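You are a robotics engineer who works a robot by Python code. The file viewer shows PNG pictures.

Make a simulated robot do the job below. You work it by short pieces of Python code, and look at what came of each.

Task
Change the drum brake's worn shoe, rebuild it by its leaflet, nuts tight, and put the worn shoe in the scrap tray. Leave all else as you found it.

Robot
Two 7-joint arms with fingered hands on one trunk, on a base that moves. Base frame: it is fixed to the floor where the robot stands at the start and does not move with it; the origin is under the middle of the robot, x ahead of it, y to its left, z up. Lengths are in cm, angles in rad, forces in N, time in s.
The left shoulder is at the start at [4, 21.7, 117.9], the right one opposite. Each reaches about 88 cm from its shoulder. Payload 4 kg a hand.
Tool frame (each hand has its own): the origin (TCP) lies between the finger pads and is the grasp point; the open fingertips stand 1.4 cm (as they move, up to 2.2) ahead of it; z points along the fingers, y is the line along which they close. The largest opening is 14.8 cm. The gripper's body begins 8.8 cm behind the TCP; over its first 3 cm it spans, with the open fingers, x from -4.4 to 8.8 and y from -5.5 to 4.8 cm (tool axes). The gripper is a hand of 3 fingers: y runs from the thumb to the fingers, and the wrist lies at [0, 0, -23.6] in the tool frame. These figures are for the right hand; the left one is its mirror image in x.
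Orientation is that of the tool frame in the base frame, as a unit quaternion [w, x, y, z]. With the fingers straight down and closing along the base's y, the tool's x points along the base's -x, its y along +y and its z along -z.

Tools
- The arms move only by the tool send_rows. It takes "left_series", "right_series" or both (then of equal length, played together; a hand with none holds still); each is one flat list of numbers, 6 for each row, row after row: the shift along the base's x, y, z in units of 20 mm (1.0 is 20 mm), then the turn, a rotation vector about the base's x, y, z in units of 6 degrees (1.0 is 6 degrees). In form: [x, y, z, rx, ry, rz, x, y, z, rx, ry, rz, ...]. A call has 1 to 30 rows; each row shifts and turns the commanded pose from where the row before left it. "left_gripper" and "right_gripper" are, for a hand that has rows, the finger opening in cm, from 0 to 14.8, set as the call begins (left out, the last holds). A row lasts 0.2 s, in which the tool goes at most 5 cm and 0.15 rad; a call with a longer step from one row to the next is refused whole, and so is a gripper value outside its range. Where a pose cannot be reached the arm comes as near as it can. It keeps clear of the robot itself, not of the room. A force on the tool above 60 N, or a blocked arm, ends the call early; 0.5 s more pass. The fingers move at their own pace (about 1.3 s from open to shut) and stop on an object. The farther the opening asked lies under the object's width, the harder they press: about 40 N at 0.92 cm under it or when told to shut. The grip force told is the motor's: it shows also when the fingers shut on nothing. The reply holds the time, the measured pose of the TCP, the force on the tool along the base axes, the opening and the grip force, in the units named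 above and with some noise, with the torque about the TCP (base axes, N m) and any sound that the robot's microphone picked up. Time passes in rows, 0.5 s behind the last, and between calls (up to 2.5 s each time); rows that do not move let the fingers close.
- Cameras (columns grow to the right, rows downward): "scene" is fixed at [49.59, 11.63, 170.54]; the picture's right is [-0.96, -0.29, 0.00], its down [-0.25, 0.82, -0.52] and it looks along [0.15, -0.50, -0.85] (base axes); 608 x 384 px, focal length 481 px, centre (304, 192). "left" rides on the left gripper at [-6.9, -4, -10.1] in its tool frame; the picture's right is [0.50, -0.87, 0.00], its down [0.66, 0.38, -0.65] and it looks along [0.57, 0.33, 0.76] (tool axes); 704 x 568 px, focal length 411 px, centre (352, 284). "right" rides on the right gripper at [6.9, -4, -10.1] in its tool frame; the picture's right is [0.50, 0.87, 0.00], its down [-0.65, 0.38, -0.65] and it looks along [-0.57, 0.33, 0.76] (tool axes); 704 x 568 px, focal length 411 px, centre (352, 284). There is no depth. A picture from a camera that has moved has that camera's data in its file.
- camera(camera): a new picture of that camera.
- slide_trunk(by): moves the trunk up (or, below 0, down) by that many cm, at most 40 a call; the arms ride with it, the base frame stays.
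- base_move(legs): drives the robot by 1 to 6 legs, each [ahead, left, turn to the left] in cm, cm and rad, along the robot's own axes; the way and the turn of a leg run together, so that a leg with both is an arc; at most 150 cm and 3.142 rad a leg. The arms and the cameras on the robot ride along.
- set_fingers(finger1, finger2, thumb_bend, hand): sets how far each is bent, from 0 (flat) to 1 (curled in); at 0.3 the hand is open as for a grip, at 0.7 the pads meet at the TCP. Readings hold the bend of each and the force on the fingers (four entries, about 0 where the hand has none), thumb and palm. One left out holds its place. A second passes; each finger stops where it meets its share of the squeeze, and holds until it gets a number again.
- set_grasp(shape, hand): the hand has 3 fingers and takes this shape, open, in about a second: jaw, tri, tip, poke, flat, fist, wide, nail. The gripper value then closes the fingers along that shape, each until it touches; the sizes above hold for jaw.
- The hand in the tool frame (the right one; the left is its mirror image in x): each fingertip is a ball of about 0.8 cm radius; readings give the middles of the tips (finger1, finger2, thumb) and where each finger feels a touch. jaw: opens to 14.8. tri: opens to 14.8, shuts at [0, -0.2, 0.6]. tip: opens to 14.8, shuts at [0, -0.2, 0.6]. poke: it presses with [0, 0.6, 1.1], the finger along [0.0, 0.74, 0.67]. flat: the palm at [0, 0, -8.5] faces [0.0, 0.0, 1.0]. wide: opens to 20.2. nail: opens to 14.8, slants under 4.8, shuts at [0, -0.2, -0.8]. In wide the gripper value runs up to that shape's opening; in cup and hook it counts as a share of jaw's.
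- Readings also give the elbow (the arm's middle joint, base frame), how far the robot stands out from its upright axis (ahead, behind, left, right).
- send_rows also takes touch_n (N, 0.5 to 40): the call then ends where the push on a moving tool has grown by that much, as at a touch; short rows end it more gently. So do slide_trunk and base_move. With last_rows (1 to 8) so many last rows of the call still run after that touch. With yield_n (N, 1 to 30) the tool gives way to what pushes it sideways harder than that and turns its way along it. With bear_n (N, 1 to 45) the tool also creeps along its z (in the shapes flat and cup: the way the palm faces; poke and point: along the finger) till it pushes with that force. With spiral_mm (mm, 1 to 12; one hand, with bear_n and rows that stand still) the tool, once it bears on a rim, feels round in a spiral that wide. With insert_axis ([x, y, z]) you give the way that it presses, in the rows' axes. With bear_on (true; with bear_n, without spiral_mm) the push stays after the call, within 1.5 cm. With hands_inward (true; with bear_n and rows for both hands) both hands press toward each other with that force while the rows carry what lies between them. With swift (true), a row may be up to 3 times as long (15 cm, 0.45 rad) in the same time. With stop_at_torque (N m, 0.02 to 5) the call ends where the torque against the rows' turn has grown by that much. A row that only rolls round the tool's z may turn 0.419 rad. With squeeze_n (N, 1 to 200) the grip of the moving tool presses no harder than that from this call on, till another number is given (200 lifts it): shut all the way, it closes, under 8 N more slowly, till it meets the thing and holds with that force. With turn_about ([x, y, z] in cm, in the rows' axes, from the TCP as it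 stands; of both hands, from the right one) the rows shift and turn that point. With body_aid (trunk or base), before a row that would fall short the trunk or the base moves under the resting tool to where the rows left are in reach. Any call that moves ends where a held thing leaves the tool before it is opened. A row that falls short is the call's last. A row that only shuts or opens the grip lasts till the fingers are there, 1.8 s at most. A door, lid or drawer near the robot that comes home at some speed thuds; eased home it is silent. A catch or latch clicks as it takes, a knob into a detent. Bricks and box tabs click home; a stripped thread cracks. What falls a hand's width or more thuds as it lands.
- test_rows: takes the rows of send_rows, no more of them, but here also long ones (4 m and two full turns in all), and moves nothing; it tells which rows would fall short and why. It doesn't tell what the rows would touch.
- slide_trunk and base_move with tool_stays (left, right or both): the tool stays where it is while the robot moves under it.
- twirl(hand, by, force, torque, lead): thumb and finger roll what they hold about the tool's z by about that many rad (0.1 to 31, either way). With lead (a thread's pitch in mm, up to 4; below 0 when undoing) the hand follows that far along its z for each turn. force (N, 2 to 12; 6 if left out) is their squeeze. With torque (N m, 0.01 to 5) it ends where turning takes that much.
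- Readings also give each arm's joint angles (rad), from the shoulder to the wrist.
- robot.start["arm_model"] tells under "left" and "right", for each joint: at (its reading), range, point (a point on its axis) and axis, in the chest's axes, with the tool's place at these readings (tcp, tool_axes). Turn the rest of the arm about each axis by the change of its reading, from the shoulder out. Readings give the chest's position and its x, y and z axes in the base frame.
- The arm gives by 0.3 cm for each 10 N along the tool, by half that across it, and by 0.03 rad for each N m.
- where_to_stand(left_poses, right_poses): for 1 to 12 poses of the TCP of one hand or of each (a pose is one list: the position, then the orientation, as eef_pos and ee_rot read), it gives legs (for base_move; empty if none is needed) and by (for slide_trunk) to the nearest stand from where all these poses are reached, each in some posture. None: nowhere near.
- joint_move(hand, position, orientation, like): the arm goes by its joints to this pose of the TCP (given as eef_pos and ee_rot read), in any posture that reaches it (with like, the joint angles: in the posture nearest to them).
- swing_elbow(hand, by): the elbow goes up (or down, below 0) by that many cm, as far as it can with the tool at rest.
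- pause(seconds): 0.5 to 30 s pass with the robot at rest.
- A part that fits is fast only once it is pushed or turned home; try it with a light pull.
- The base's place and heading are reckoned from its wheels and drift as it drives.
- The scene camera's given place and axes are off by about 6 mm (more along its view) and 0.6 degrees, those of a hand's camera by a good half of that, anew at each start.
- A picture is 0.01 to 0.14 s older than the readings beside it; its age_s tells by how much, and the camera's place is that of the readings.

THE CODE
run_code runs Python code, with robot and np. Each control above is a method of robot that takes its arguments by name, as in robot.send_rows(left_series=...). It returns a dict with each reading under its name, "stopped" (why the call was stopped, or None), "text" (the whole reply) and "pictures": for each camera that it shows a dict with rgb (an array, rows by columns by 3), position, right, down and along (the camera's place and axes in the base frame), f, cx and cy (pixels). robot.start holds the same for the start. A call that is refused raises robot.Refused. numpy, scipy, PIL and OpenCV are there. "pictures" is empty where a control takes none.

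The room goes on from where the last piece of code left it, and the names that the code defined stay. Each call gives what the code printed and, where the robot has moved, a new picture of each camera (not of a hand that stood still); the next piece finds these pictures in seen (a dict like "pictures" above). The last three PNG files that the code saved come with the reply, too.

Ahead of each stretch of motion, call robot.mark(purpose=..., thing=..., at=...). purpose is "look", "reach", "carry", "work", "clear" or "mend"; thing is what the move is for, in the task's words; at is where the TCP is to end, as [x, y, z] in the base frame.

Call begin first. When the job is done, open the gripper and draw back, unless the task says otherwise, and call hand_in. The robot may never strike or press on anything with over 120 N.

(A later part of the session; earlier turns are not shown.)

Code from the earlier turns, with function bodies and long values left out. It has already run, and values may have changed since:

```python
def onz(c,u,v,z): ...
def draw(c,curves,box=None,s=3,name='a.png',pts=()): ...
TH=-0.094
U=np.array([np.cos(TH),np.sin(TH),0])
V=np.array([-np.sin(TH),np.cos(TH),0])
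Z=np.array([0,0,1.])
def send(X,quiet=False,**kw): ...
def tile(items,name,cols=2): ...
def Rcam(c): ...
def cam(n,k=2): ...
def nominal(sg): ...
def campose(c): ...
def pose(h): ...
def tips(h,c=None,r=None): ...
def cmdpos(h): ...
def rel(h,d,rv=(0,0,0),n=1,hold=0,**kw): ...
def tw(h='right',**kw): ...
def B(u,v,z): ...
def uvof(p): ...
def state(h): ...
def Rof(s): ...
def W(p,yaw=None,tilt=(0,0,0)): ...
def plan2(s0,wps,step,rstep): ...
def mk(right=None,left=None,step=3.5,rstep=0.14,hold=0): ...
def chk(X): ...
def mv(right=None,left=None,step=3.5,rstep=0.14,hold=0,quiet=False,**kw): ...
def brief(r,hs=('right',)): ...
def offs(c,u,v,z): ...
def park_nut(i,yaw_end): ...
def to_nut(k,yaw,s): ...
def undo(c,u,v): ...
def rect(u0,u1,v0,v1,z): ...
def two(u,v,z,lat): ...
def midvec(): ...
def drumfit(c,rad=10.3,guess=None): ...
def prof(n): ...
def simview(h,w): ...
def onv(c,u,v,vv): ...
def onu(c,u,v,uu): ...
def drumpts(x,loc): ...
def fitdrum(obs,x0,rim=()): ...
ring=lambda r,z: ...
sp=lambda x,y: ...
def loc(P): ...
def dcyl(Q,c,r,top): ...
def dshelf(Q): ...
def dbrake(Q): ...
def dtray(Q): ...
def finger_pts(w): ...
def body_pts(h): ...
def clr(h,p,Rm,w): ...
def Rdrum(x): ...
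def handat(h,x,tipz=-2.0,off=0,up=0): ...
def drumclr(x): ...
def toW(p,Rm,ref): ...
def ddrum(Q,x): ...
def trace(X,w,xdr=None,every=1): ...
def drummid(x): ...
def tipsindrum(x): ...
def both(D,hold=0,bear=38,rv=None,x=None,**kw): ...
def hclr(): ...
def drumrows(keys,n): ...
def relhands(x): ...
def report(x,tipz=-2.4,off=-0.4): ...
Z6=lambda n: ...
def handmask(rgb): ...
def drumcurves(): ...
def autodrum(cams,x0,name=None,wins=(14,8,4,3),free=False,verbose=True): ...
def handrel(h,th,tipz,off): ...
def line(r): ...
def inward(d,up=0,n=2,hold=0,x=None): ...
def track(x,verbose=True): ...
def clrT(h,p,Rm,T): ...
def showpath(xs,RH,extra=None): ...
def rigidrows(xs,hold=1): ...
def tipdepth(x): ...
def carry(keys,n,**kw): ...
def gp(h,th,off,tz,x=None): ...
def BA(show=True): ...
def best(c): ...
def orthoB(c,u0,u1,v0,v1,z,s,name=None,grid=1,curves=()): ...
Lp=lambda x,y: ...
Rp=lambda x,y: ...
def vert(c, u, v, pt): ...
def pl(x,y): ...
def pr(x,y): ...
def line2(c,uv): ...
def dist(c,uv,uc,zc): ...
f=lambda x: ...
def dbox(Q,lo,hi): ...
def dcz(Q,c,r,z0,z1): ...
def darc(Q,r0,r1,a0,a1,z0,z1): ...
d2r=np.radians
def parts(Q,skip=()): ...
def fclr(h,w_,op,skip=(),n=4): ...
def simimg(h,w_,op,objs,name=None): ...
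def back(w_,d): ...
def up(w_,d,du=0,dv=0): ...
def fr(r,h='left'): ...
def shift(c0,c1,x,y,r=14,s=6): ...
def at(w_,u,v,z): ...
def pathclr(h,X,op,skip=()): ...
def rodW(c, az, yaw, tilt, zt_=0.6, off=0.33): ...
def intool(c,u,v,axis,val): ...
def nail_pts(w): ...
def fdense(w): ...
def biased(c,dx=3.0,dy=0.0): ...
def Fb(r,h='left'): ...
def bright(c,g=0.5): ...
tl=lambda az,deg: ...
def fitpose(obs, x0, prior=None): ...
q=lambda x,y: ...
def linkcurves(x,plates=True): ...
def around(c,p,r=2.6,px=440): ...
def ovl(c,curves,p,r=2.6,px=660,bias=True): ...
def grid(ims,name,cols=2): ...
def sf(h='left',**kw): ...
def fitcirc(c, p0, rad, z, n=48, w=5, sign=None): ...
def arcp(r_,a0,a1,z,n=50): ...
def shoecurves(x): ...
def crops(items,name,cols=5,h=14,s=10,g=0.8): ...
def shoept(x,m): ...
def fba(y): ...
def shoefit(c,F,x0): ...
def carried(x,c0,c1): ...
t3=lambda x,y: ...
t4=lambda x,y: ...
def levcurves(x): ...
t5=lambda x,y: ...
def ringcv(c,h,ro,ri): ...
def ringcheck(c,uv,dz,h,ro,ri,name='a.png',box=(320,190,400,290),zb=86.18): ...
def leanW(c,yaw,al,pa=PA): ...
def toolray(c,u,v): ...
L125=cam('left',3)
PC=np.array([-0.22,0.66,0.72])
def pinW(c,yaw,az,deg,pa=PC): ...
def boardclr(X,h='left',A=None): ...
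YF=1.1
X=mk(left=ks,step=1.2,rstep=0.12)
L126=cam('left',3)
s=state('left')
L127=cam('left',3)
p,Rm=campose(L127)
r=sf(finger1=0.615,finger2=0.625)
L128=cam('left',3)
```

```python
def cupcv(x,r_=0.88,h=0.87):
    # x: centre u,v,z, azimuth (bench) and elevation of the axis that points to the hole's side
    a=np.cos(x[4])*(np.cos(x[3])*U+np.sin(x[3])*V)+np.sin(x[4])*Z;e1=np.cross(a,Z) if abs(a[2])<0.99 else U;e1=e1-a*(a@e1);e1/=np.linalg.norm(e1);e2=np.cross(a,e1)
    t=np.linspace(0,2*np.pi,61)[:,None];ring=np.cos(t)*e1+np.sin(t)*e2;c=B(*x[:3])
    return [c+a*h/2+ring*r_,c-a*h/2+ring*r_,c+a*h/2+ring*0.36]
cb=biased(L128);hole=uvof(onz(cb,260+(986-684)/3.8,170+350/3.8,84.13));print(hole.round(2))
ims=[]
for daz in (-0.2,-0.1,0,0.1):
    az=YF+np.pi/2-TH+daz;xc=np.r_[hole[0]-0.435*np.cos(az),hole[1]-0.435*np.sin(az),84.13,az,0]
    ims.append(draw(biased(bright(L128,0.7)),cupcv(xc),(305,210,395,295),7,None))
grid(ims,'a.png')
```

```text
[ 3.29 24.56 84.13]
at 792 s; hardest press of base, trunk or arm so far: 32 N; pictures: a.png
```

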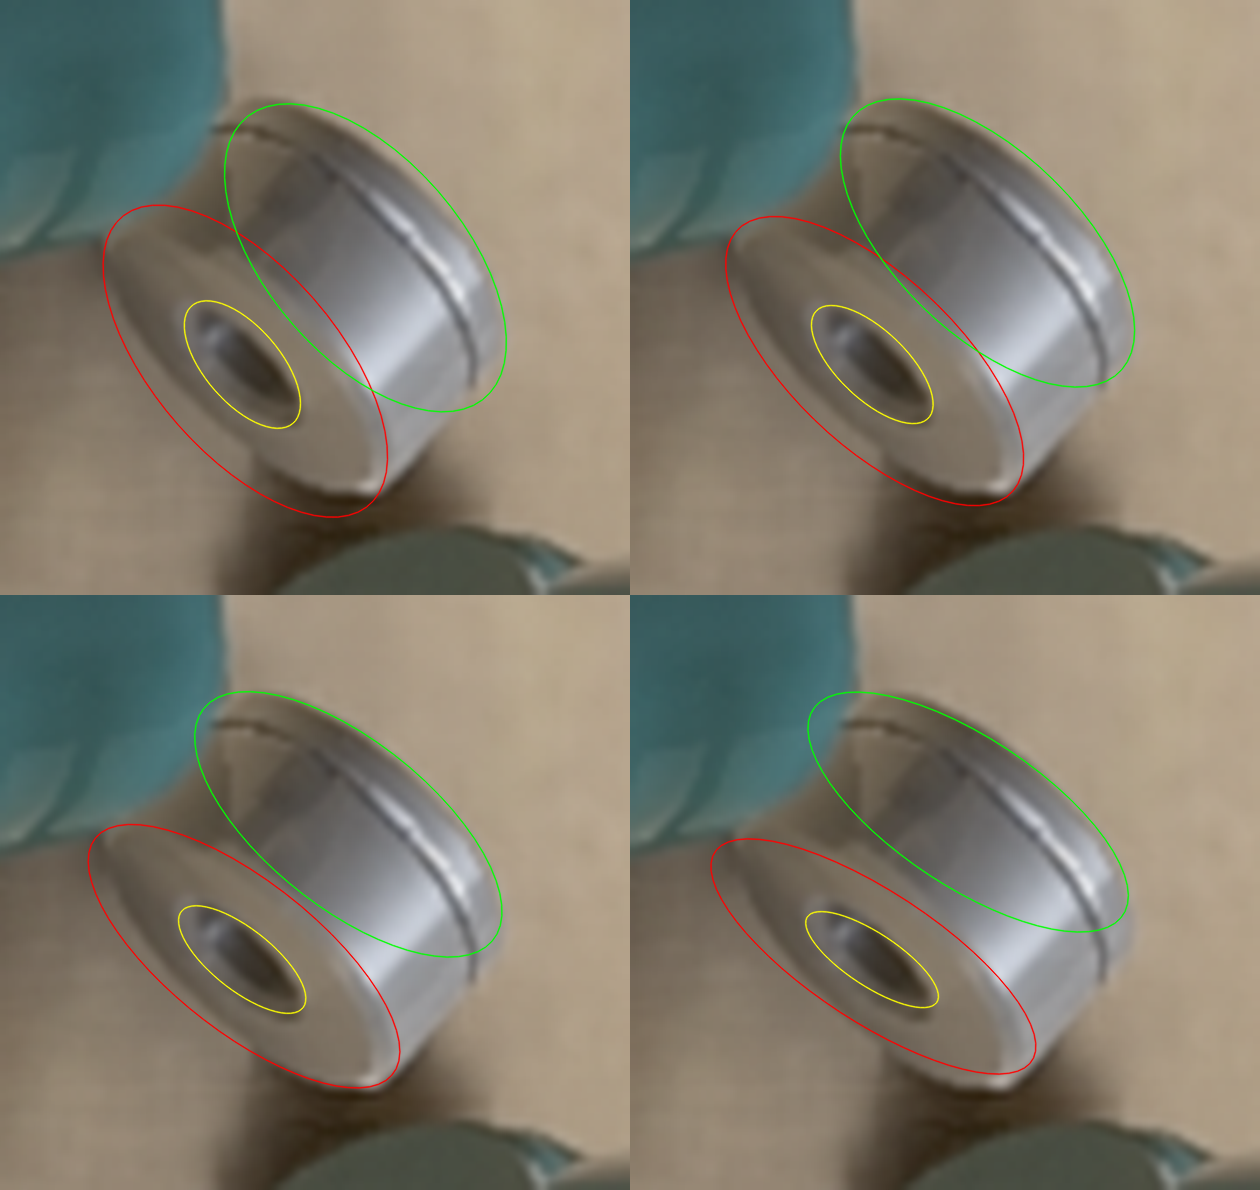

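```python
YF2=YF-0.07;az=YF2+np.pi/2-TH;cc=np.array([3.68,24.37]);ax=np.array([np.cos(az),np.sin(az)])
PO_=np.array([-0.05,1.0,0.63])
pt=cc-0.12*ax
for a_end in (-38,-30,-20):
    ks=[leanW(B(*(cc+0.3*ax),84.45),YF,44,PO_)]+[leanW(B(*(cc+0.1*ax),84.5),YF2,a_,PO_) for a_ in (25,5,-12)]+[leanW(B(*pt,84.42),YF2,a_end,PO_)]
    X=mk(left=ks,step=1.0,rstep=0.12);print(a_end,len(X['left']),chk(X)[:250]);print(boardclr(X))
```

```text
-38 16 every row is in reach
left fingertips at the last pose, as now bent (base frame): [[75.8, -10.8, 84.3], [73.6, -14.3, 84.4], [75.4, -13.0, 87.6]]
[(0.9, 8, 10.3, 84.3), (1.3, 8, 10.3, 84.6), (1.5, 4, 10.4, 84.6), (1.8, 4, 10.4, 84.6), (2.0, 4, 10.4, 84.6), (2.2, 8, 10.4, 84.5), (2.3, 8, 10.3, 84.5), (2.5, 8, 10.2, 84.5), (2.6, 4, 10.1, 84.4), (2.6, 4, 10.0, 84.4), (2.7, 4, 9.9, 84.3), (2.7, 4, 9.7, 84.3), (2.6, 1, 9.5, 84.3), (1.9, 1, 9.2, 84.2), (1.4, 1, 9.0, 84.2), (1.1, 1, 8.9, 84.1)]
-30 15 every row is in reach
left fingertips at the last pose, as now bent (base frame): [[75.8, -10.8, 84.3], [73.6, -14.3, 84.5], [75.0, -12.8, 87.7]]
[(0.9, 8, 10.3, 84.3), (1.3, 8, 10.3, 84.6), (1.5, 4, 10.4, 84.6), (1.7, 4, 10.4, 84.6), (2.0, 4, 10.4, 84.6), (2.2, 8, 10.4, 84.6), (2.3, 8, 10.3, 84.5), (2.4, 8, 10.2, 84.5), (2.5, 4, 10.2, 84.4), (2.6, 4, 10.0, 84.4), (2.7, 4, 9.9, 84.4), (2.7, 4, 9.7, 84.3), (2.6, 4, 9.5, 84.2), (2.2, 1, 9.3, 84.2), (1.9, 1, 9.2, 84.2)]
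-20 14 every row is in reach
left fingertips at the last pose, as now bent (base frame): [[75.8, -10.8, 84.3], [73.6, -14.3, 84.5], [74.5, -12.5, 87.7]]
[(0.9, 8, 10.3, 84.3), (1.3, 8, 10.3, 84.6), (1.5, 4, 10.4, 84.6), (1.7, 4, 10.4, 84.6), (2.0, 4, 10.4, 84.6), (2.2, 8, 10.4, 84.6), (2.3, 8, 10.3, 84.5), (2.4, 8, 10.3, 84.5), (2.5, 4, 10.2, 84.4), (2.6, 4, 10.1, 84.4), (2.7, 4, 9.9, 84.4), (2.6, 4, 9.8, 84.3), (2.6, 4, 9.6, 84.3), (2.6, 4, 9.5, 84.2)]
at 792 s; hardest press of base, trunk or arm so far: 32 N; pictures: scene
```

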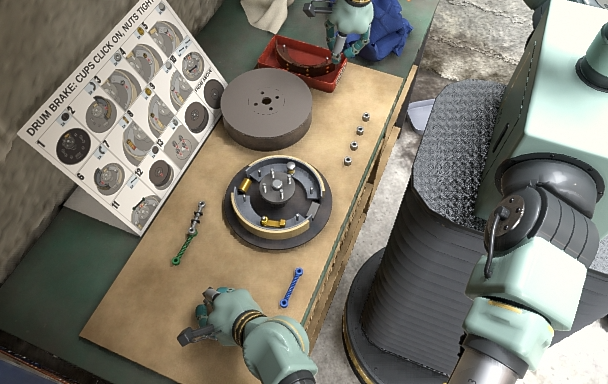

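```python
ks=[leanW(B(*(cc+0.3*ax),84.45),YF,44,PO_)]+[leanW(B(*(cc+0.1*ax),84.5),YF2,a_,PO_) for a_ in (25,5,-12)]+[leanW(B(*pt,84.42),YF2,-38,PO_)]
X=mk(left=ks,step=1.0,rstep=0.095,hold=1);print(len(X['left']))
r=send({'left':X['left'][:9]},quiet=True);fr(r);L129=cam('left',1)
r=send({'left':X['left'][9:]},quiet=True);fr(r);print(uvof(r['left_elbow']).round(1))
L130=cam('left',3)
xc=np.r_[cc,84.11,YF+np.pi/2-TH-0.09,0]
grid([draw(biased(bright(c,0.7)),cupcv(xc,0.86),(270,170,440,340),4,None) for c in (L129,L130)],'a.png')
print([uvof(t).round(2) for t in tips('left',L130)])
```

```text
20
t 794.0 p [ 4.24 23.92 85.23] Fm [-0.5  0.1  0.5] w 2.54 gf 0.0 ff [0.0, 0.1, 0.0, 0.0, 0.0, 0.1] tips [[-2.15, 1.12, 0.61], [2.02, 1.15, 0.61], [-0.09, 2.35, -2.56]] touch None 
t 797.6 p [ 4.71 23.81 84.37] Fm [0.2 1.1 0.5] w 2.5 gf 0.1 ff [0.0, 0.1, 0.0, 0.0, 0.0, 0.0] tips [[-2.15, 1.12, 0.61], [2.02, 1.15, 0.61], [-0.09, 2.35, -2.56]] touch None 
[ -7.6  25.3 113. ]
[array([ 4.47, 26.2 , 84.57]), array([ 2.65, 22.45, 84.61]), array([ 4.48, 23.92, 87.83])]
at 798 s; hardest press of base, trunk or arm so far: 32 N; pictures: scene, left, a.png
```

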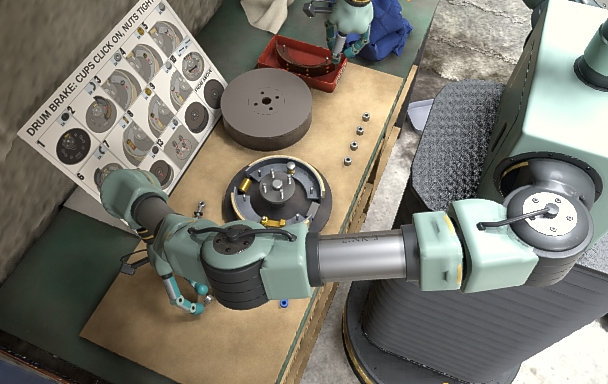

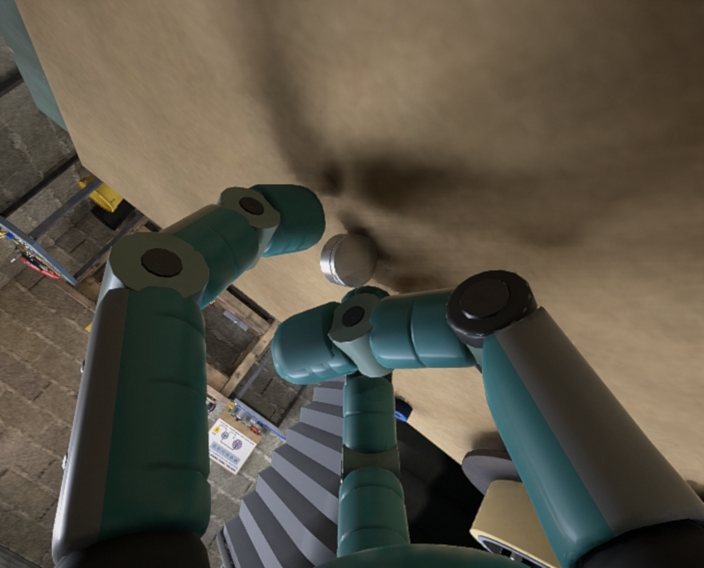

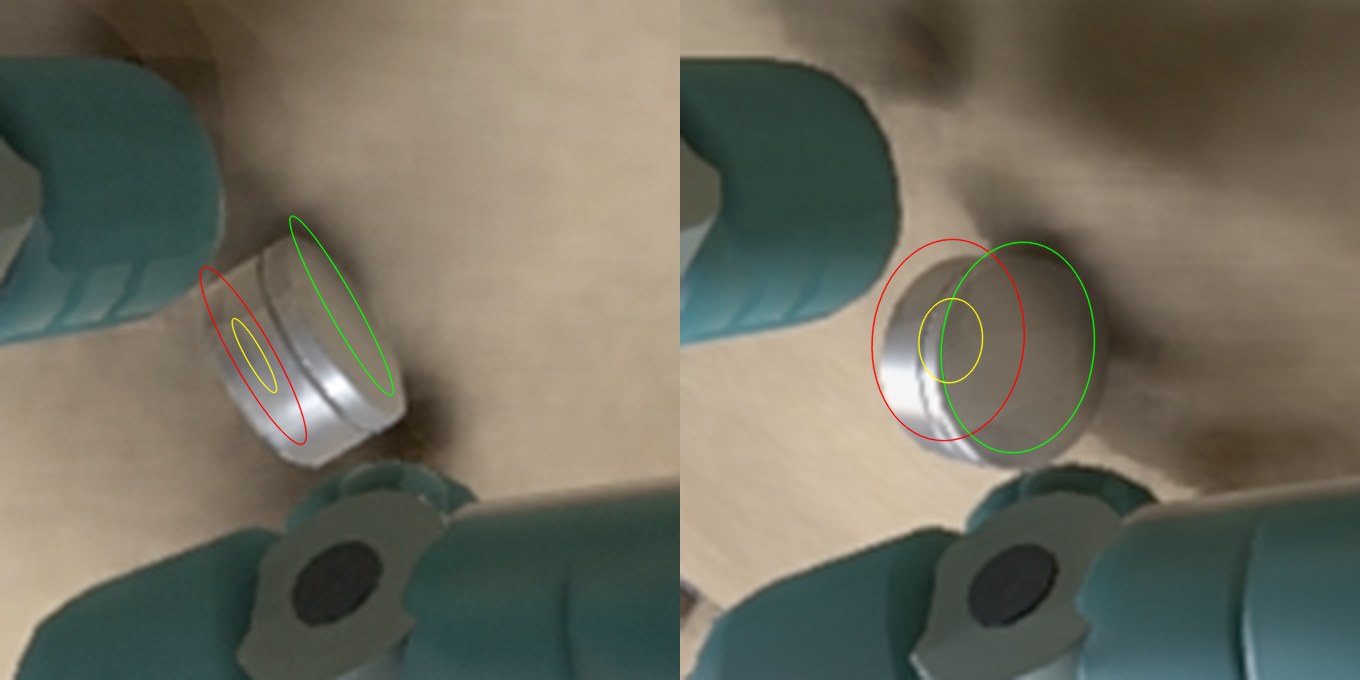

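```python
r=rel('left',-Z*0.1-U*0.045-V*0.09,n=1,hold=1,quiet=True)
r=sf(finger1=0.678,finger2=0.678)
L131=cam('left',3)
tile([(bright(c,0.7),(270,170,440,340),4) for c in (L130,L131)],'a.png');print([uvof(t).round(2) for t in tips('left',L131)])
```

```text
t 800.0 p [ 4.79 23.66 84.36] Fm [-0.1  0.3  0.4] w 2.41 gf 3.4 ff [3.7, 4.0, 0.0, 0.0, 0.0, 0.0] tips [[-1.64, 0.79, 0.74], [1.33, 0.74, 0.65], [-0.03, 2.31, -2.46]] touch [[-1.11, 0.65, 0.75], [0.88, 0.58, 0.79], None] 
  bend [0.64, 0.66, 0.94] fingers
[array([ 4.37, 25.54, 84.19]), array([ 3.17, 22.82, 84.24]), array([ 4.39, 23.76, 87.65])]
at 800 s; hardest press of base, trunk or arm so far: 32 N; pictures: scene, a.png
```

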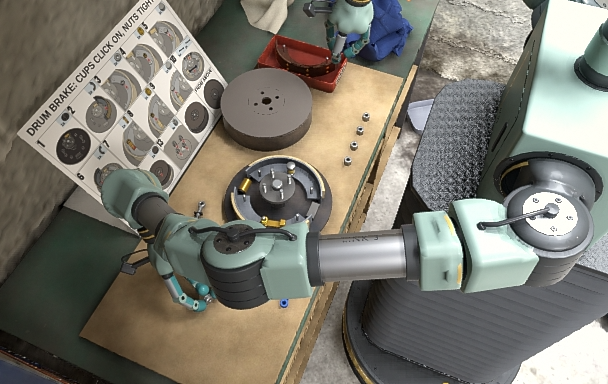

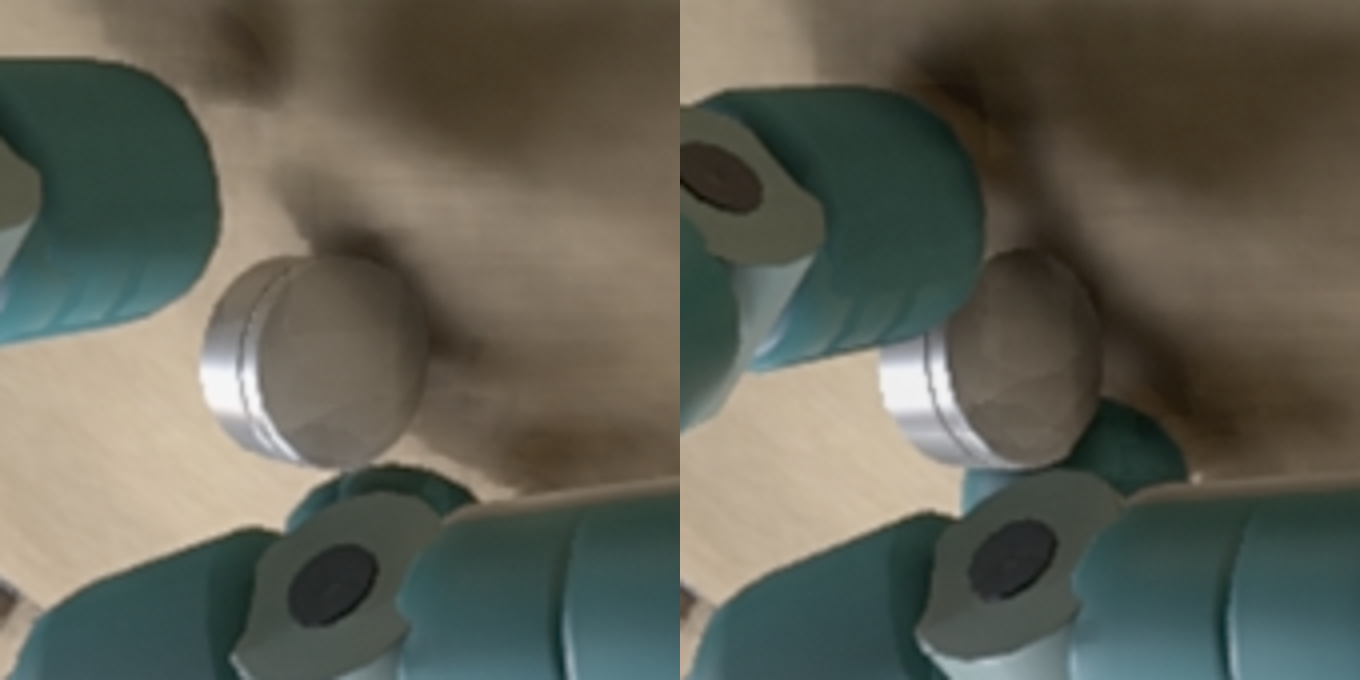

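```python
PC=np.array([-0.13,0.68,0.72]);p,Rm=campose(L131);pc=uvof(p+Rm@PC);print(pc.round(2))
ks=[leanW(B(pc[0],pc[1],84.7),YF2,-31,PC),leanW(B(pc[0],pc[1],84.85),YF2,-12,PC),leanW(B(pc[0],pc[1],84.6),YF2,6,PC)]
X=mk(left=ks,step=0.5,rstep=0.1,hold=1);print(len(X['left']),chk(X)[:60])
r=send(X,quiet=True);fr(r)
L132=cam('left',3);p,Rm=campose(L132);print('pinch',uvof(p+Rm@PC).round(2))
ims=[]
for el in (-25,-35,-45,-55):
    az=YF2+np.pi/2-TH;a=np.array([np.cos(d2r(el))*np.cos(az),np.cos(d2r(el))*np.sin(az),np.sin(d2r(el))])
    ims.append(draw(biased(bright(L132,0.7)),cupcv(np.r_[uvof(p+Rm@PC)+0.15*a,az,d2r(el)],0.86),(300,205,400,305),6,None))
grid(ims,'a.png')
```

```text
[ 3.81 24.13 84.14]
11 every row is in reach
left fingertips at the last pose, as n
t 802.5 p [ 4.17 23.85 85.22] Fm [-0.4 -0.   0.2] w 2.51 gf 3.7 ff [3.7, 3.6, 0.0, 0.0, 0.0, 0.0] tips [[-1.64, 0.79, 0.74], [1.21, 0.71, 0.6], [-0.04, 2.39, -2.55]] touch [[-1.07, 0.6, 0.57], [0.56, 0.63, 0.57], None] 
pinch [ 3.57 24.11 84.65]
at 802 s; hardest press of base, trunk or arm so far: 32 N; pictures: scene, left, a.png
```

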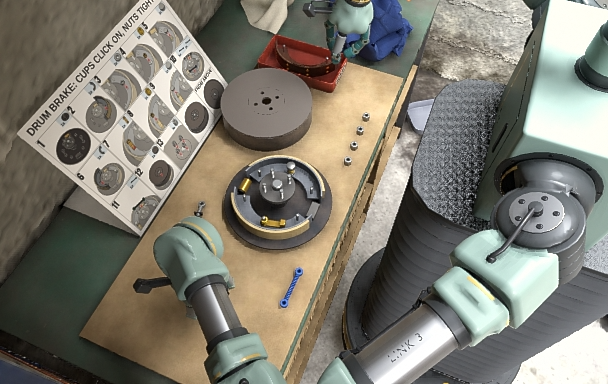

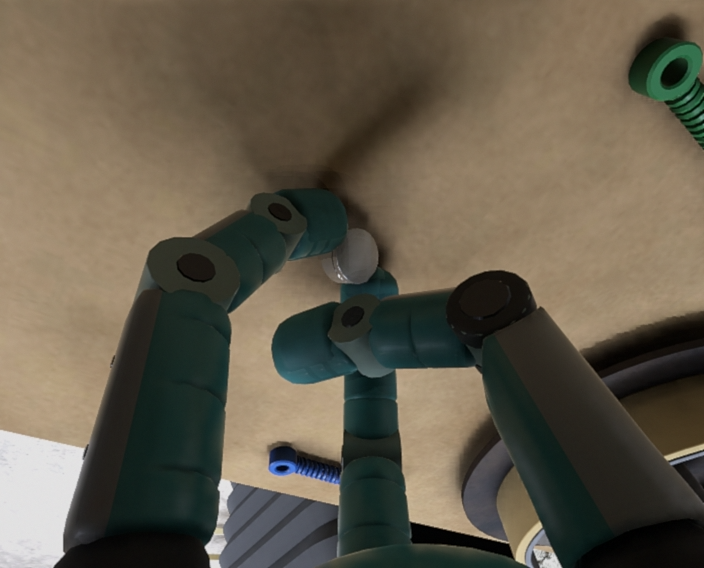

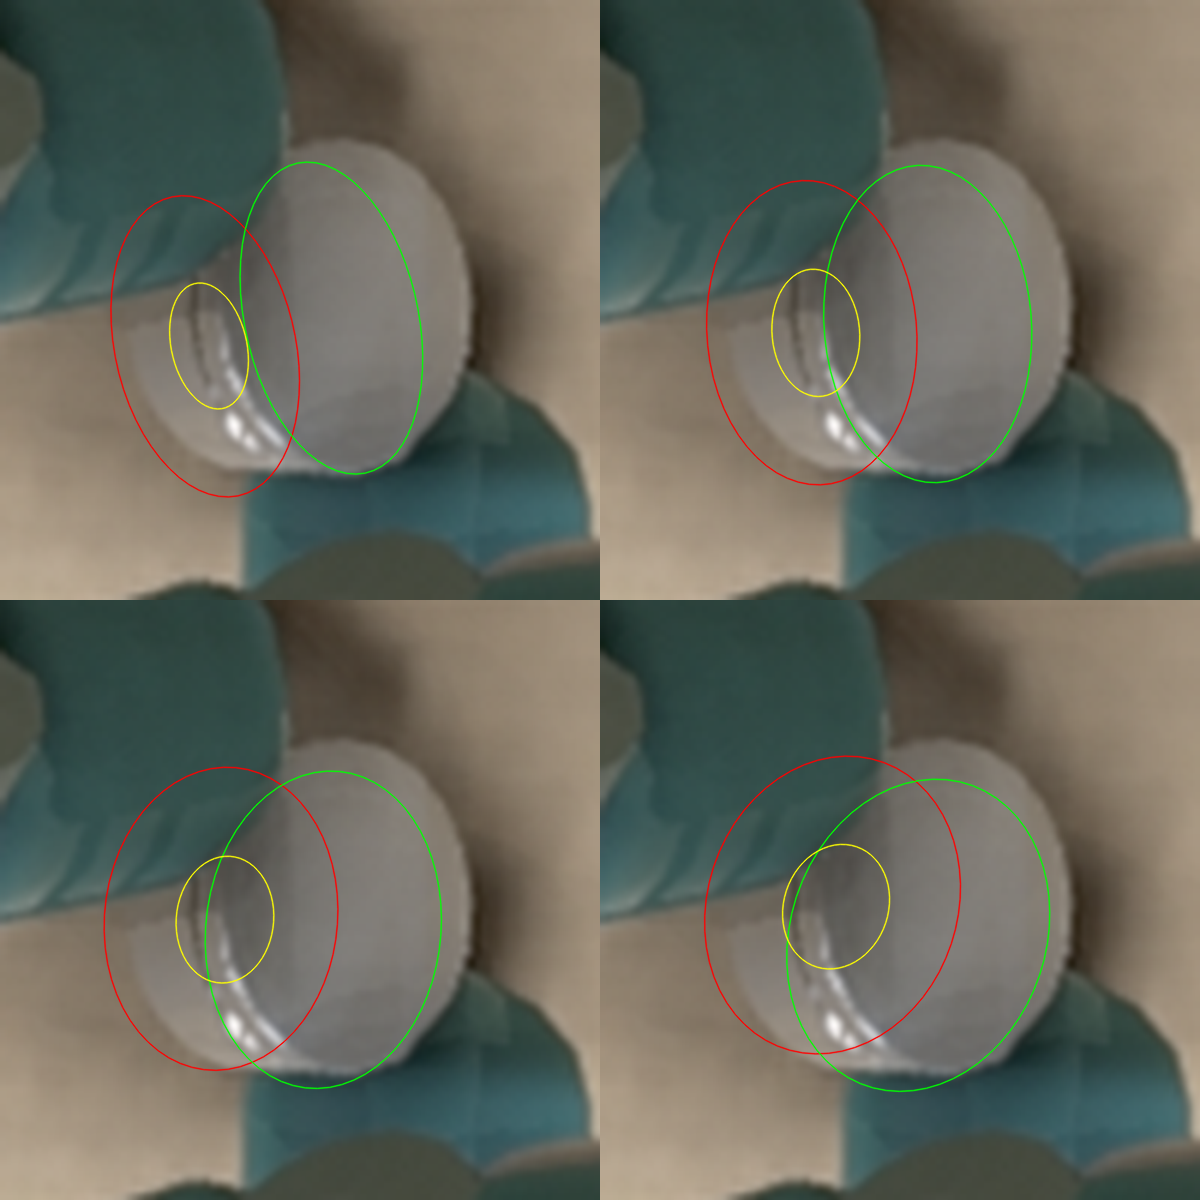

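```python
s=state('left')
r=mv(left=[up(s,-0.38)],step=0.13,hold=1,quiet=True,touch_n=1.8);fr(r)
r=sf(finger1=0.615,finger2=0.62)
L133=cam('left',3)
tile([(bright(c,0.7),(250,150,440,340),3.6) for c in (L132,L133)],'a.png')
```

```text
t 804.4 p [ 4.27 23.66 84.9 ] Fm [-0.2 -0.8  0. ] w 2.5 gf 3.5 ff [3.7, 3.6, 0.0, 0.0, 0.0, 0.1] tips [[-1.75, 0.83, 0.72], [1.21, 0.71, 0.6], [0.03, 2.4, -2.56]] touch [[-1.11, 0.55, 0.62], [0.56, 0.57, 0.57], None] 
t 805.8 p [ 4.28 23.65 84.86] Fm [-0.1 -0.   0.3] w 2.51 gf 0.2 ff [0.0, 0.0, 0.0, 0.1, 0.0, 0.0] tips [[-2.03, 1.06, 0.61], [1.87, 1.11, 0.59], [-0.05, 2.35, -2.54]] touch None 
  bend [0.62, 0.62, 0.92] fingers
at 806 s; hardest press of base, trunk or arm so far: 32 N; pictures: scene, left, a.png
```

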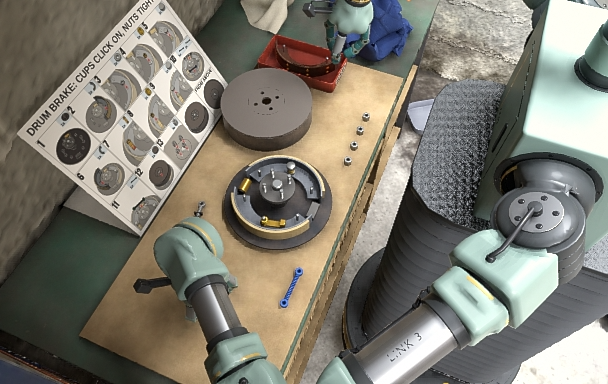

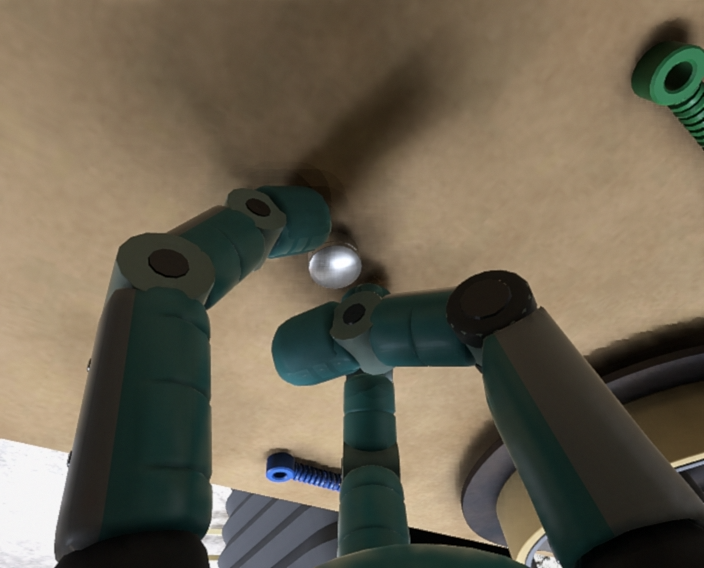

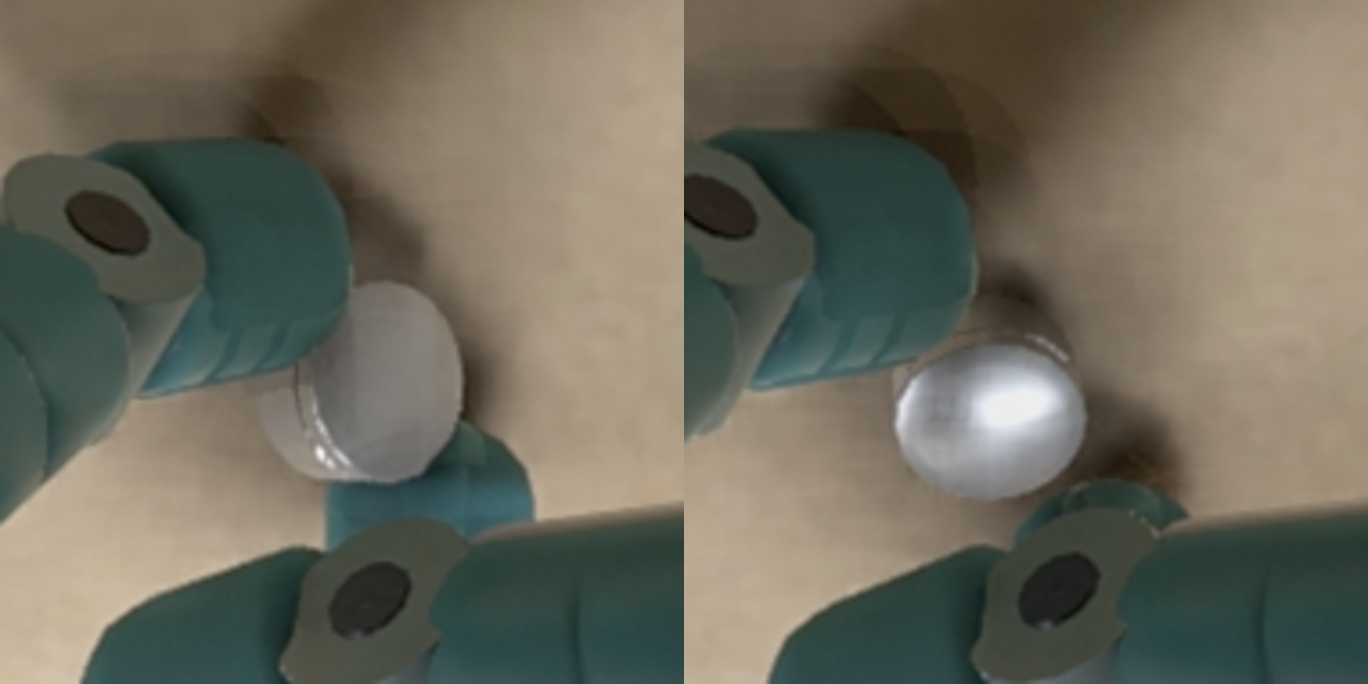

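```python
cb=biased(L133);x=fitcirc(cb,onz(cb,335,266.5,84.12),0.86,84.12,w=3);print(x.round(2))
PCc=np.array([-0.12,0.7,0.72])
k=leanW(B(x[0],x[1],84.2),YF2,0,PCc)
robot.mark(purpose='reach',thing='hold-down cup',at=[float(a) for a in k[:3]])
r=mv(left=[k],step=0.3,rstep=0.05,hold=1,quiet=True);fr(r)
L134=cam('left',3);cb=biased(L134);x=fitcirc(cb,B(x[0],x[1],84.12),0.86,84.12,w=4);p,Rm=campose(L134);print('cup',x.round(2),'in tool',((B(x[0],x[1],84.12)-p)@Rm).round(2),[uvof(t).round(2) for t in tips('left',L134)])
draw(biased(bright(L134,0.7)),ringcv((x[0],x[1],84.12),0.87,0.86,0.01),(270,170,440,340),5,'a.png');
```

```text
[ 3.11 24.16  0.88]
t 807.2 p [ 3.76 23.79 85.08] Fm [-0.1 -0.   0.1] w 2.5 gf 0.1 ff [0.1, 0.1, 0.0, 0.1, 0.0, 0.0] tips [[-2.16, 1.22, 0.61], [1.87, 1.11, 0.59], [-0.05, 2.35, -2.54]] touch None 
cup [ 3.09 24.38  0.88] in tool [-0.21  0.65  0.8 ] [array([ 3.42, 26.39, 84.32]), array([ 1.77, 22.71, 84.32]), array([ 1.47, 24.97, 87.45])]
at 807 s; hardest press of base, trunk or arm so far: 32 N; pictures: scene, left, a.png
```

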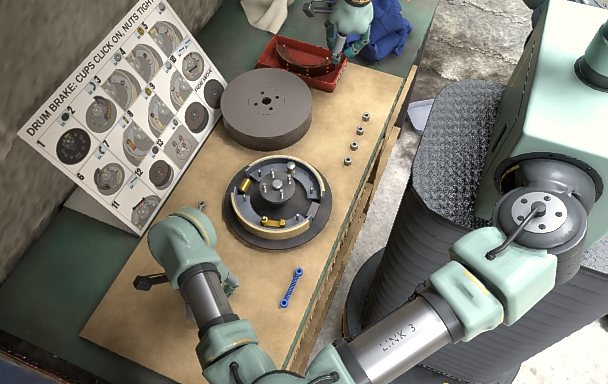

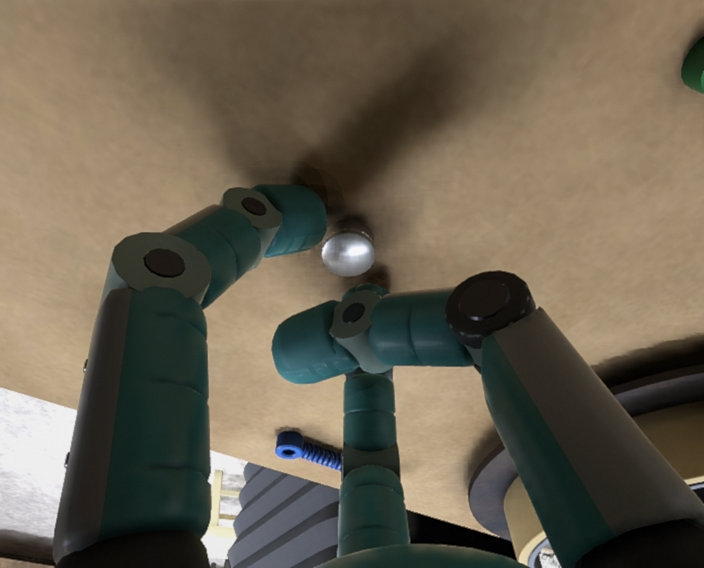

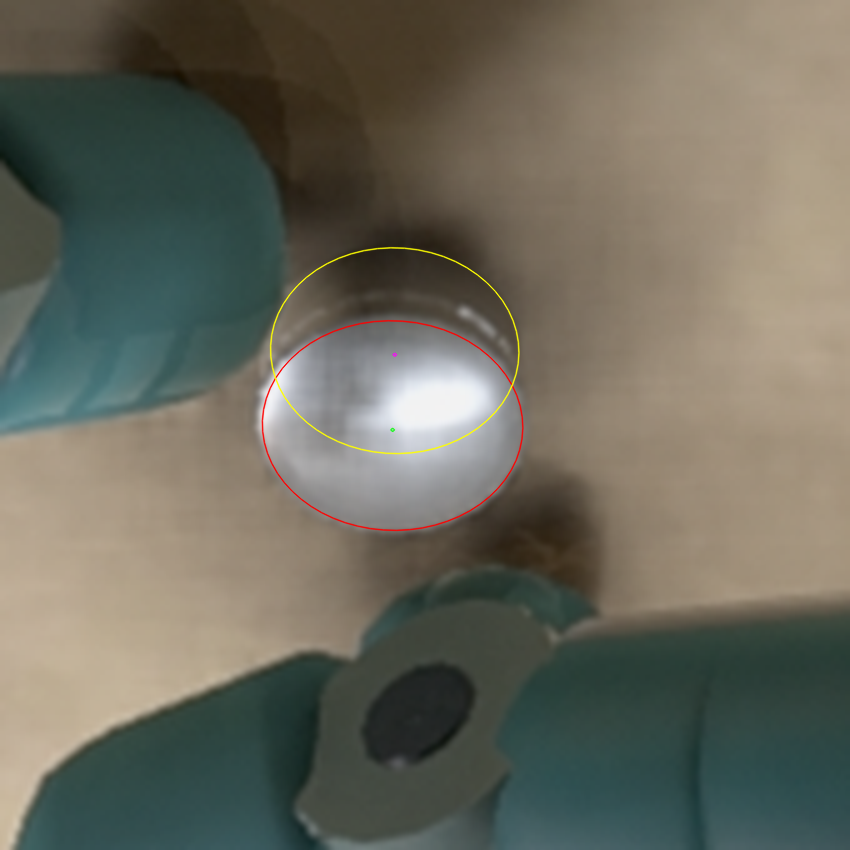

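```python
r=rel('left',-Z*0.12,n=1,hold=1,quiet=True)
r=sf(finger1=0.68,finger2=0.68)
L135=cam('left',3)
if min(r['left_finger forces'][:2])>2:
    robot.mark(purpose='carry',thing='hold-down cup',at=[float(a) for a in B(0.3,7.2,89.3)])
    s=state('left');r=mv(left=[up(s,1.2)],step=0.4,hold=1,quiet=True);fr(r)
L136=cam('left',3)
tile([(bright(c,0.6),(290,190,410,310),5.5) for c in (L135,L136)],'a.png')
```

```text
t 809.2 p [ 3.75 23.83 84.96] Fm [-0.4  0.   1.3] w 2.49 gf 5.0 ff [5.6, 3.5, 0.0, 0.0, 0.0, 0.0] tips [[-1.64, 0.77, 0.78], [1.25, 0.61, 0.7], [-0.03, 2.29, -2.53]] touch [[-1.15, 0.8, 1.13], [0.71, 0.4, 0.78], None] 
  bend [0.64, 0.66, 0.94] fingers
t 810.8 p [ 3.67 23.84 85.75] Fm [ 0.4  0.6 -0.7] w 2.38 gf 0.0 ff [0.1, 0.0, 0.0, 0.0, 0.0, 0.0] tips [[-1.18, 0.71, 0.72], [1.04, 0.66, 0.6], [-0.01, 2.26, -2.67]] touch None stopped in row 6 (left hand): the held thing left the tool; the commanded pose is now the measured one
at 811 s; hardest press of base, trunk or arm so far: 32 N; pictures: scene, left, a.png
```

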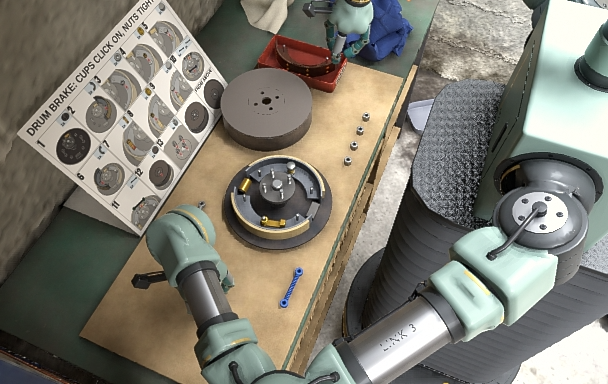

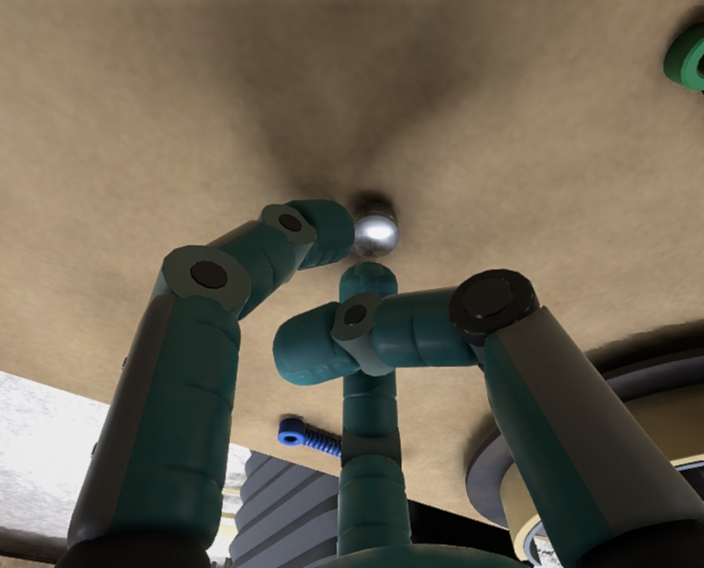

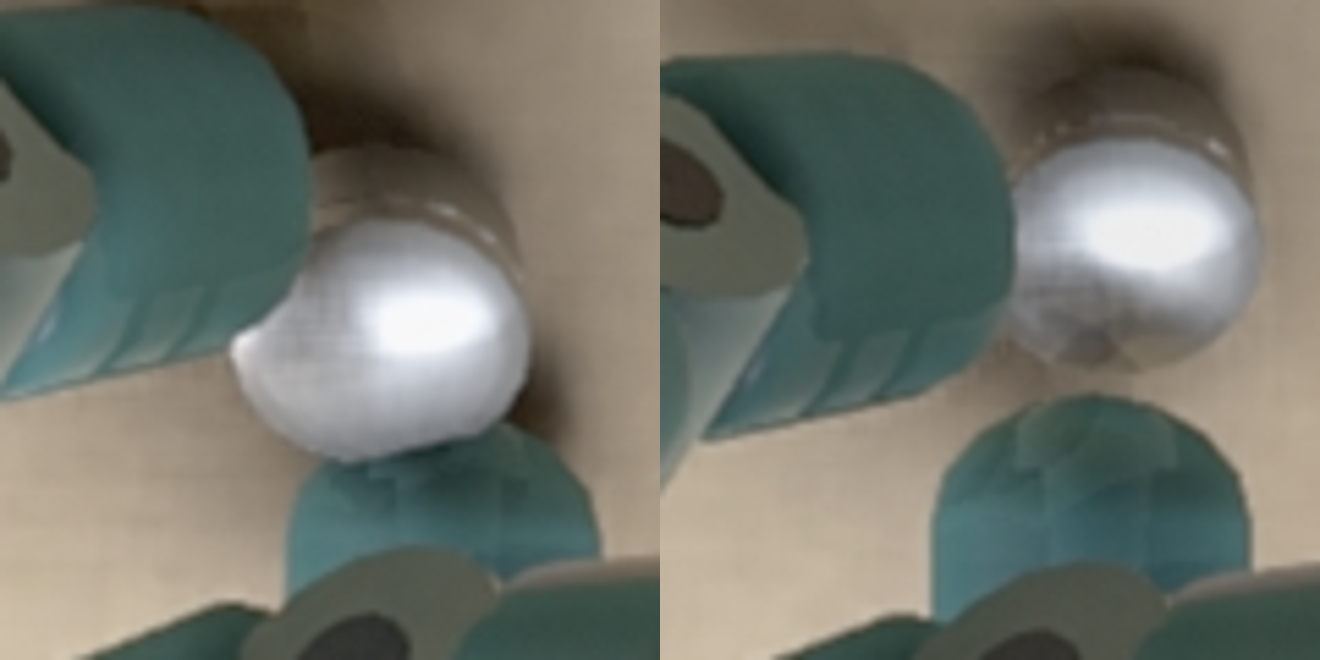

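```python
cb=biased(L136);x=fitcirc(cb,onz(cb,376,236,84.12),0.86,84.12,w=3);print(x.round(2))
PCc=np.array([-0.1,0.98,0.72])
k=leanW(B(x[0],x[1],84.1),YF2,0,PCc)
robot.mark(purpose='mend',thing='hold-down cup',at=[float(a) for a in k[:3]])
r=sf(finger1=0.62,finger2=0.62)
r=mv(left=[up(k,0.7),k],step=0.4,hold=1,quiet=True,touch_n=3);fr(r)
L137=cam('left',3);cb=biased(L137);x=fitcirc(cb,B(x[0],x[1],84.12),0.86,84.12,w=4);p,Rm=campose(L137);print('cup',x.round(2),'in tool',((B(x[0],x[1],84.12)-p)@Rm).round(2),[uvof(t).round(2) for t in tips('left',L137)])
tile([(bright(c,0.6),(280,180,410,310),5) for c in (L134,L137)],'a.png')
```

```text
[ 3.83 23.6   0.86]
t 812.2 p [ 3.67 23.83 85.74] Fm [-0.1  0.1 -0. ] w 2.44 gf 0.0 ff [0.1, 0.1, 0.1, 0.0, 0.0, 0.1] tips [[-2.02, 1.09, 0.57], [1.88, 1.11, 0.64], [-0.01, 2.26, -2.67]] touch None 
  bend [0.62, 0.62, 0.93] fingers
t 814.3 p [ 4.84 23.11 84.87] Fm [ 0.5  0.3 -0.5] w 2.4 gf 0.2 ff [0.0, 0.0, 0.0, 0.1, 0.1, 0.0] tips [[-2.02, 1.09, 0.57], [1.88, 1.11, 0.64], [-0.01, 2.26, -2.67]] touch None 
cup [ 3.68 23.58  0.89] in tool [-0.07  1.08  0.83] [array([ 4.52, 25.33, 84.39]), array([ 2.81, 21.83, 84.31]), array([ 2.58, 24.03, 87.62])]
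at 814 s; hardest press of base, trunk or arm so far: 32 N; pictures: scene, left, a.png
```

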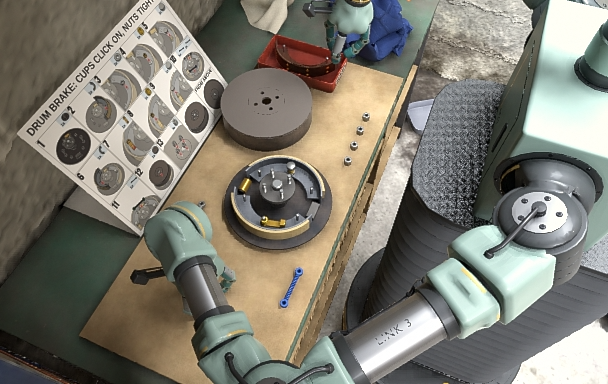

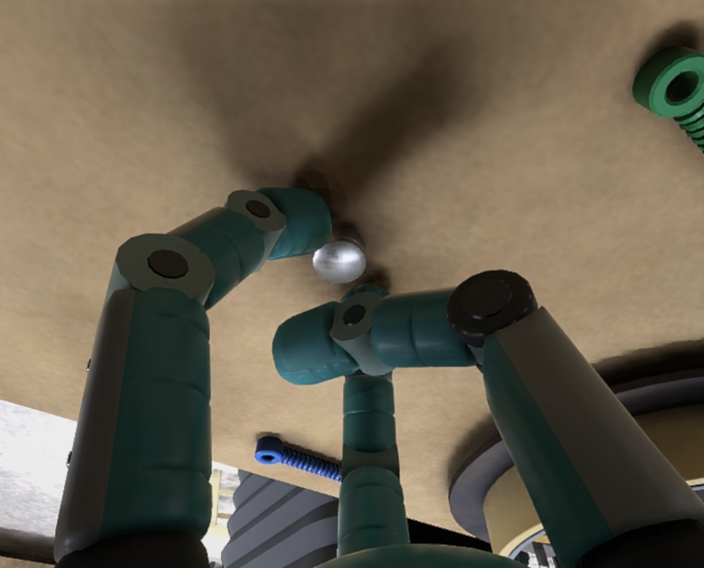

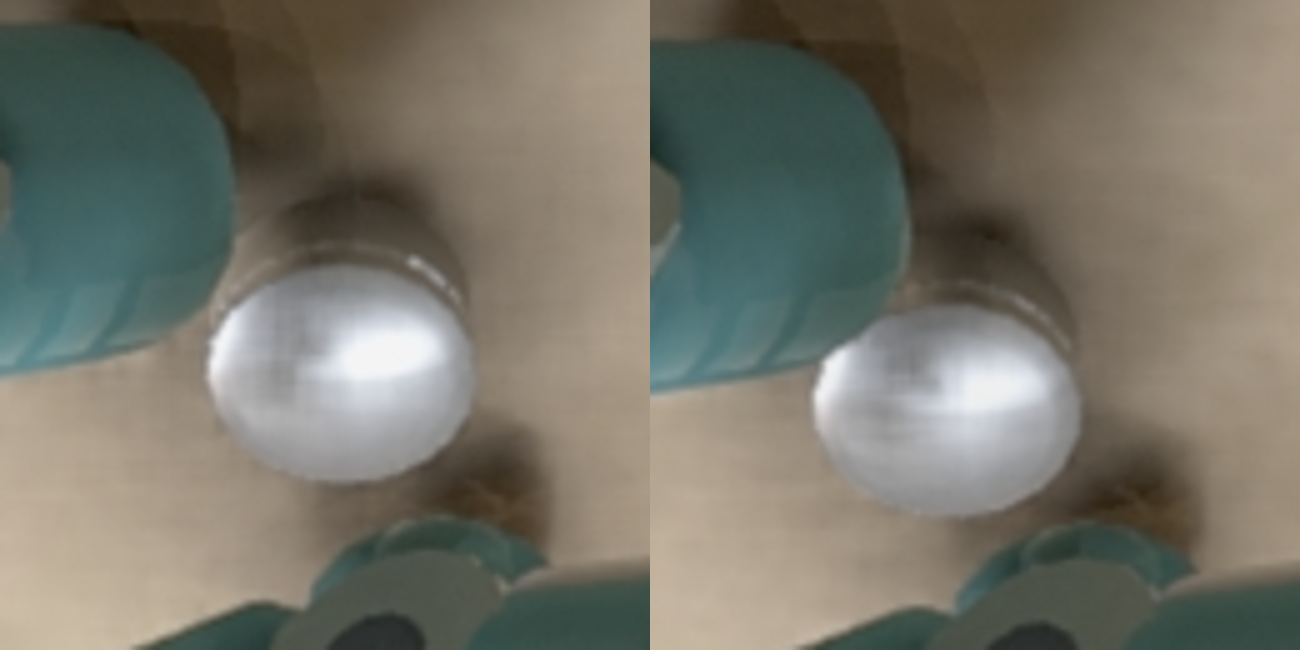

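```python
r=rel('left',-Z*0.08,n=1,hold=1,quiet=True)
r=sf(finger1=0.672,finger2=0.672)
L138=cam('left',3)
tile([(bright(c,0.6),(280,180,410,310),5) for c in (L135,L138)],'a.png')
```

```text
t 816.2 p [ 4.85 23.1  84.85] Fm [-0.3 -0.   1. ] w 2.43 gf 4.7 ff [5.4, 4.3, 0.0, 0.0, 0.0, 0.0] tips [[-1.46, 0.77, 0.78], [1.45, 0.78, 0.67], [0.06, 2.23, -2.56]] touch [[-0.98, 0.89, 1.09], [0.89, 0.85, 0.77], None] 
  bend [0.64, 0.65, 0.93] fingers
at 816 s; hardest press of base, trunk or arm so far: 32 N; pictures: scene, a.png
```

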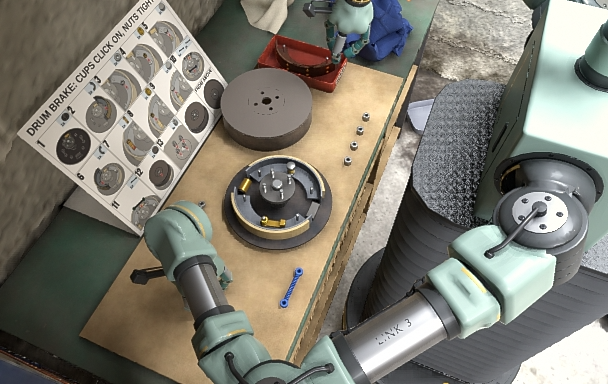

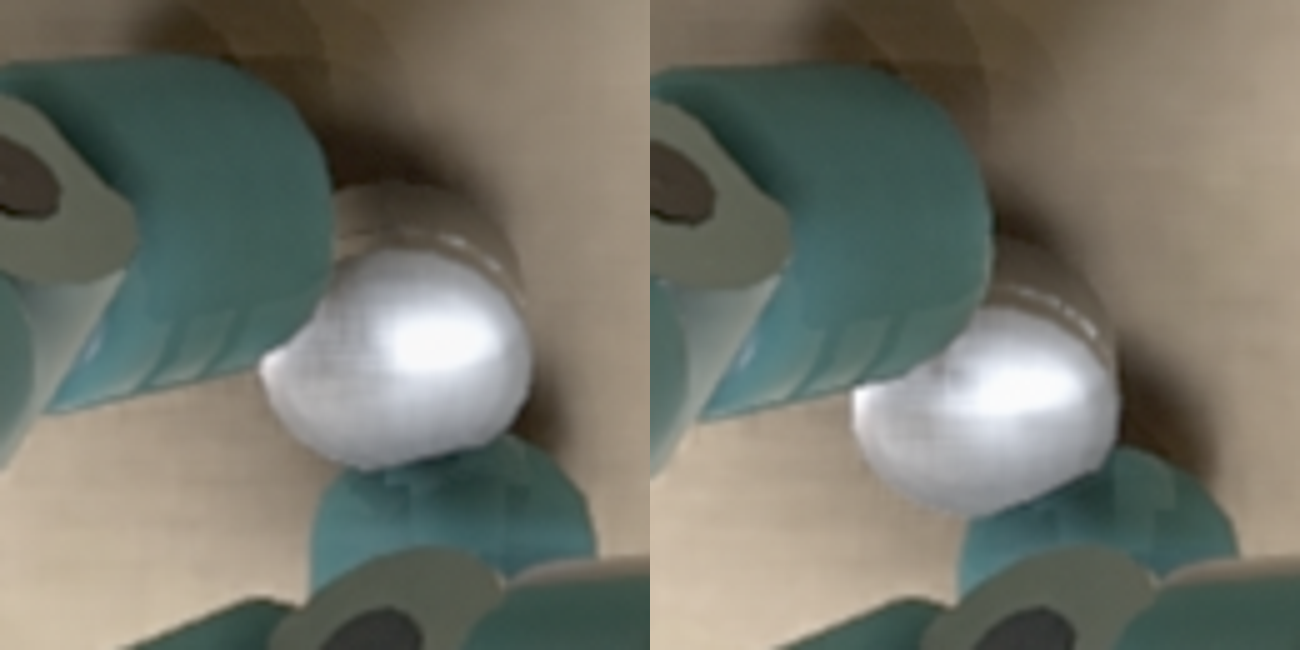

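```python
robot.mark(purpose='carry',thing='hold-down cup',at=[float(a) for a in B(0.3,7.4,89.3)])
s=state('left');r=mv(left=[up(s,1.1)],step=0.25,hold=1,quiet=True);fr(r)
L139=cam('left',3)
tile([(bright(c,0.6),(280,180,410,310),5) for c in (L138,L139)],'a.png')
```

```text
t 817.9 p [ 4.67 23.18 85.87] Fm [-0.3 -0.8 -0.2] w 2.44 gf 4.2 ff [4.6, 4.6, 0.0, 0.0, 0.0, 0.0] tips [[-1.46, 0.77, 0.78], [1.34, 0.72, 0.72], [0.07, 2.31, -2.5]] touch [[-0.86, 0.75, 0.91], [0.85, 0.88, 0.78], None]
at 818 s; hardest press of base, trunk or arm so far: 32 N; pictures: scene, left, a.png
```

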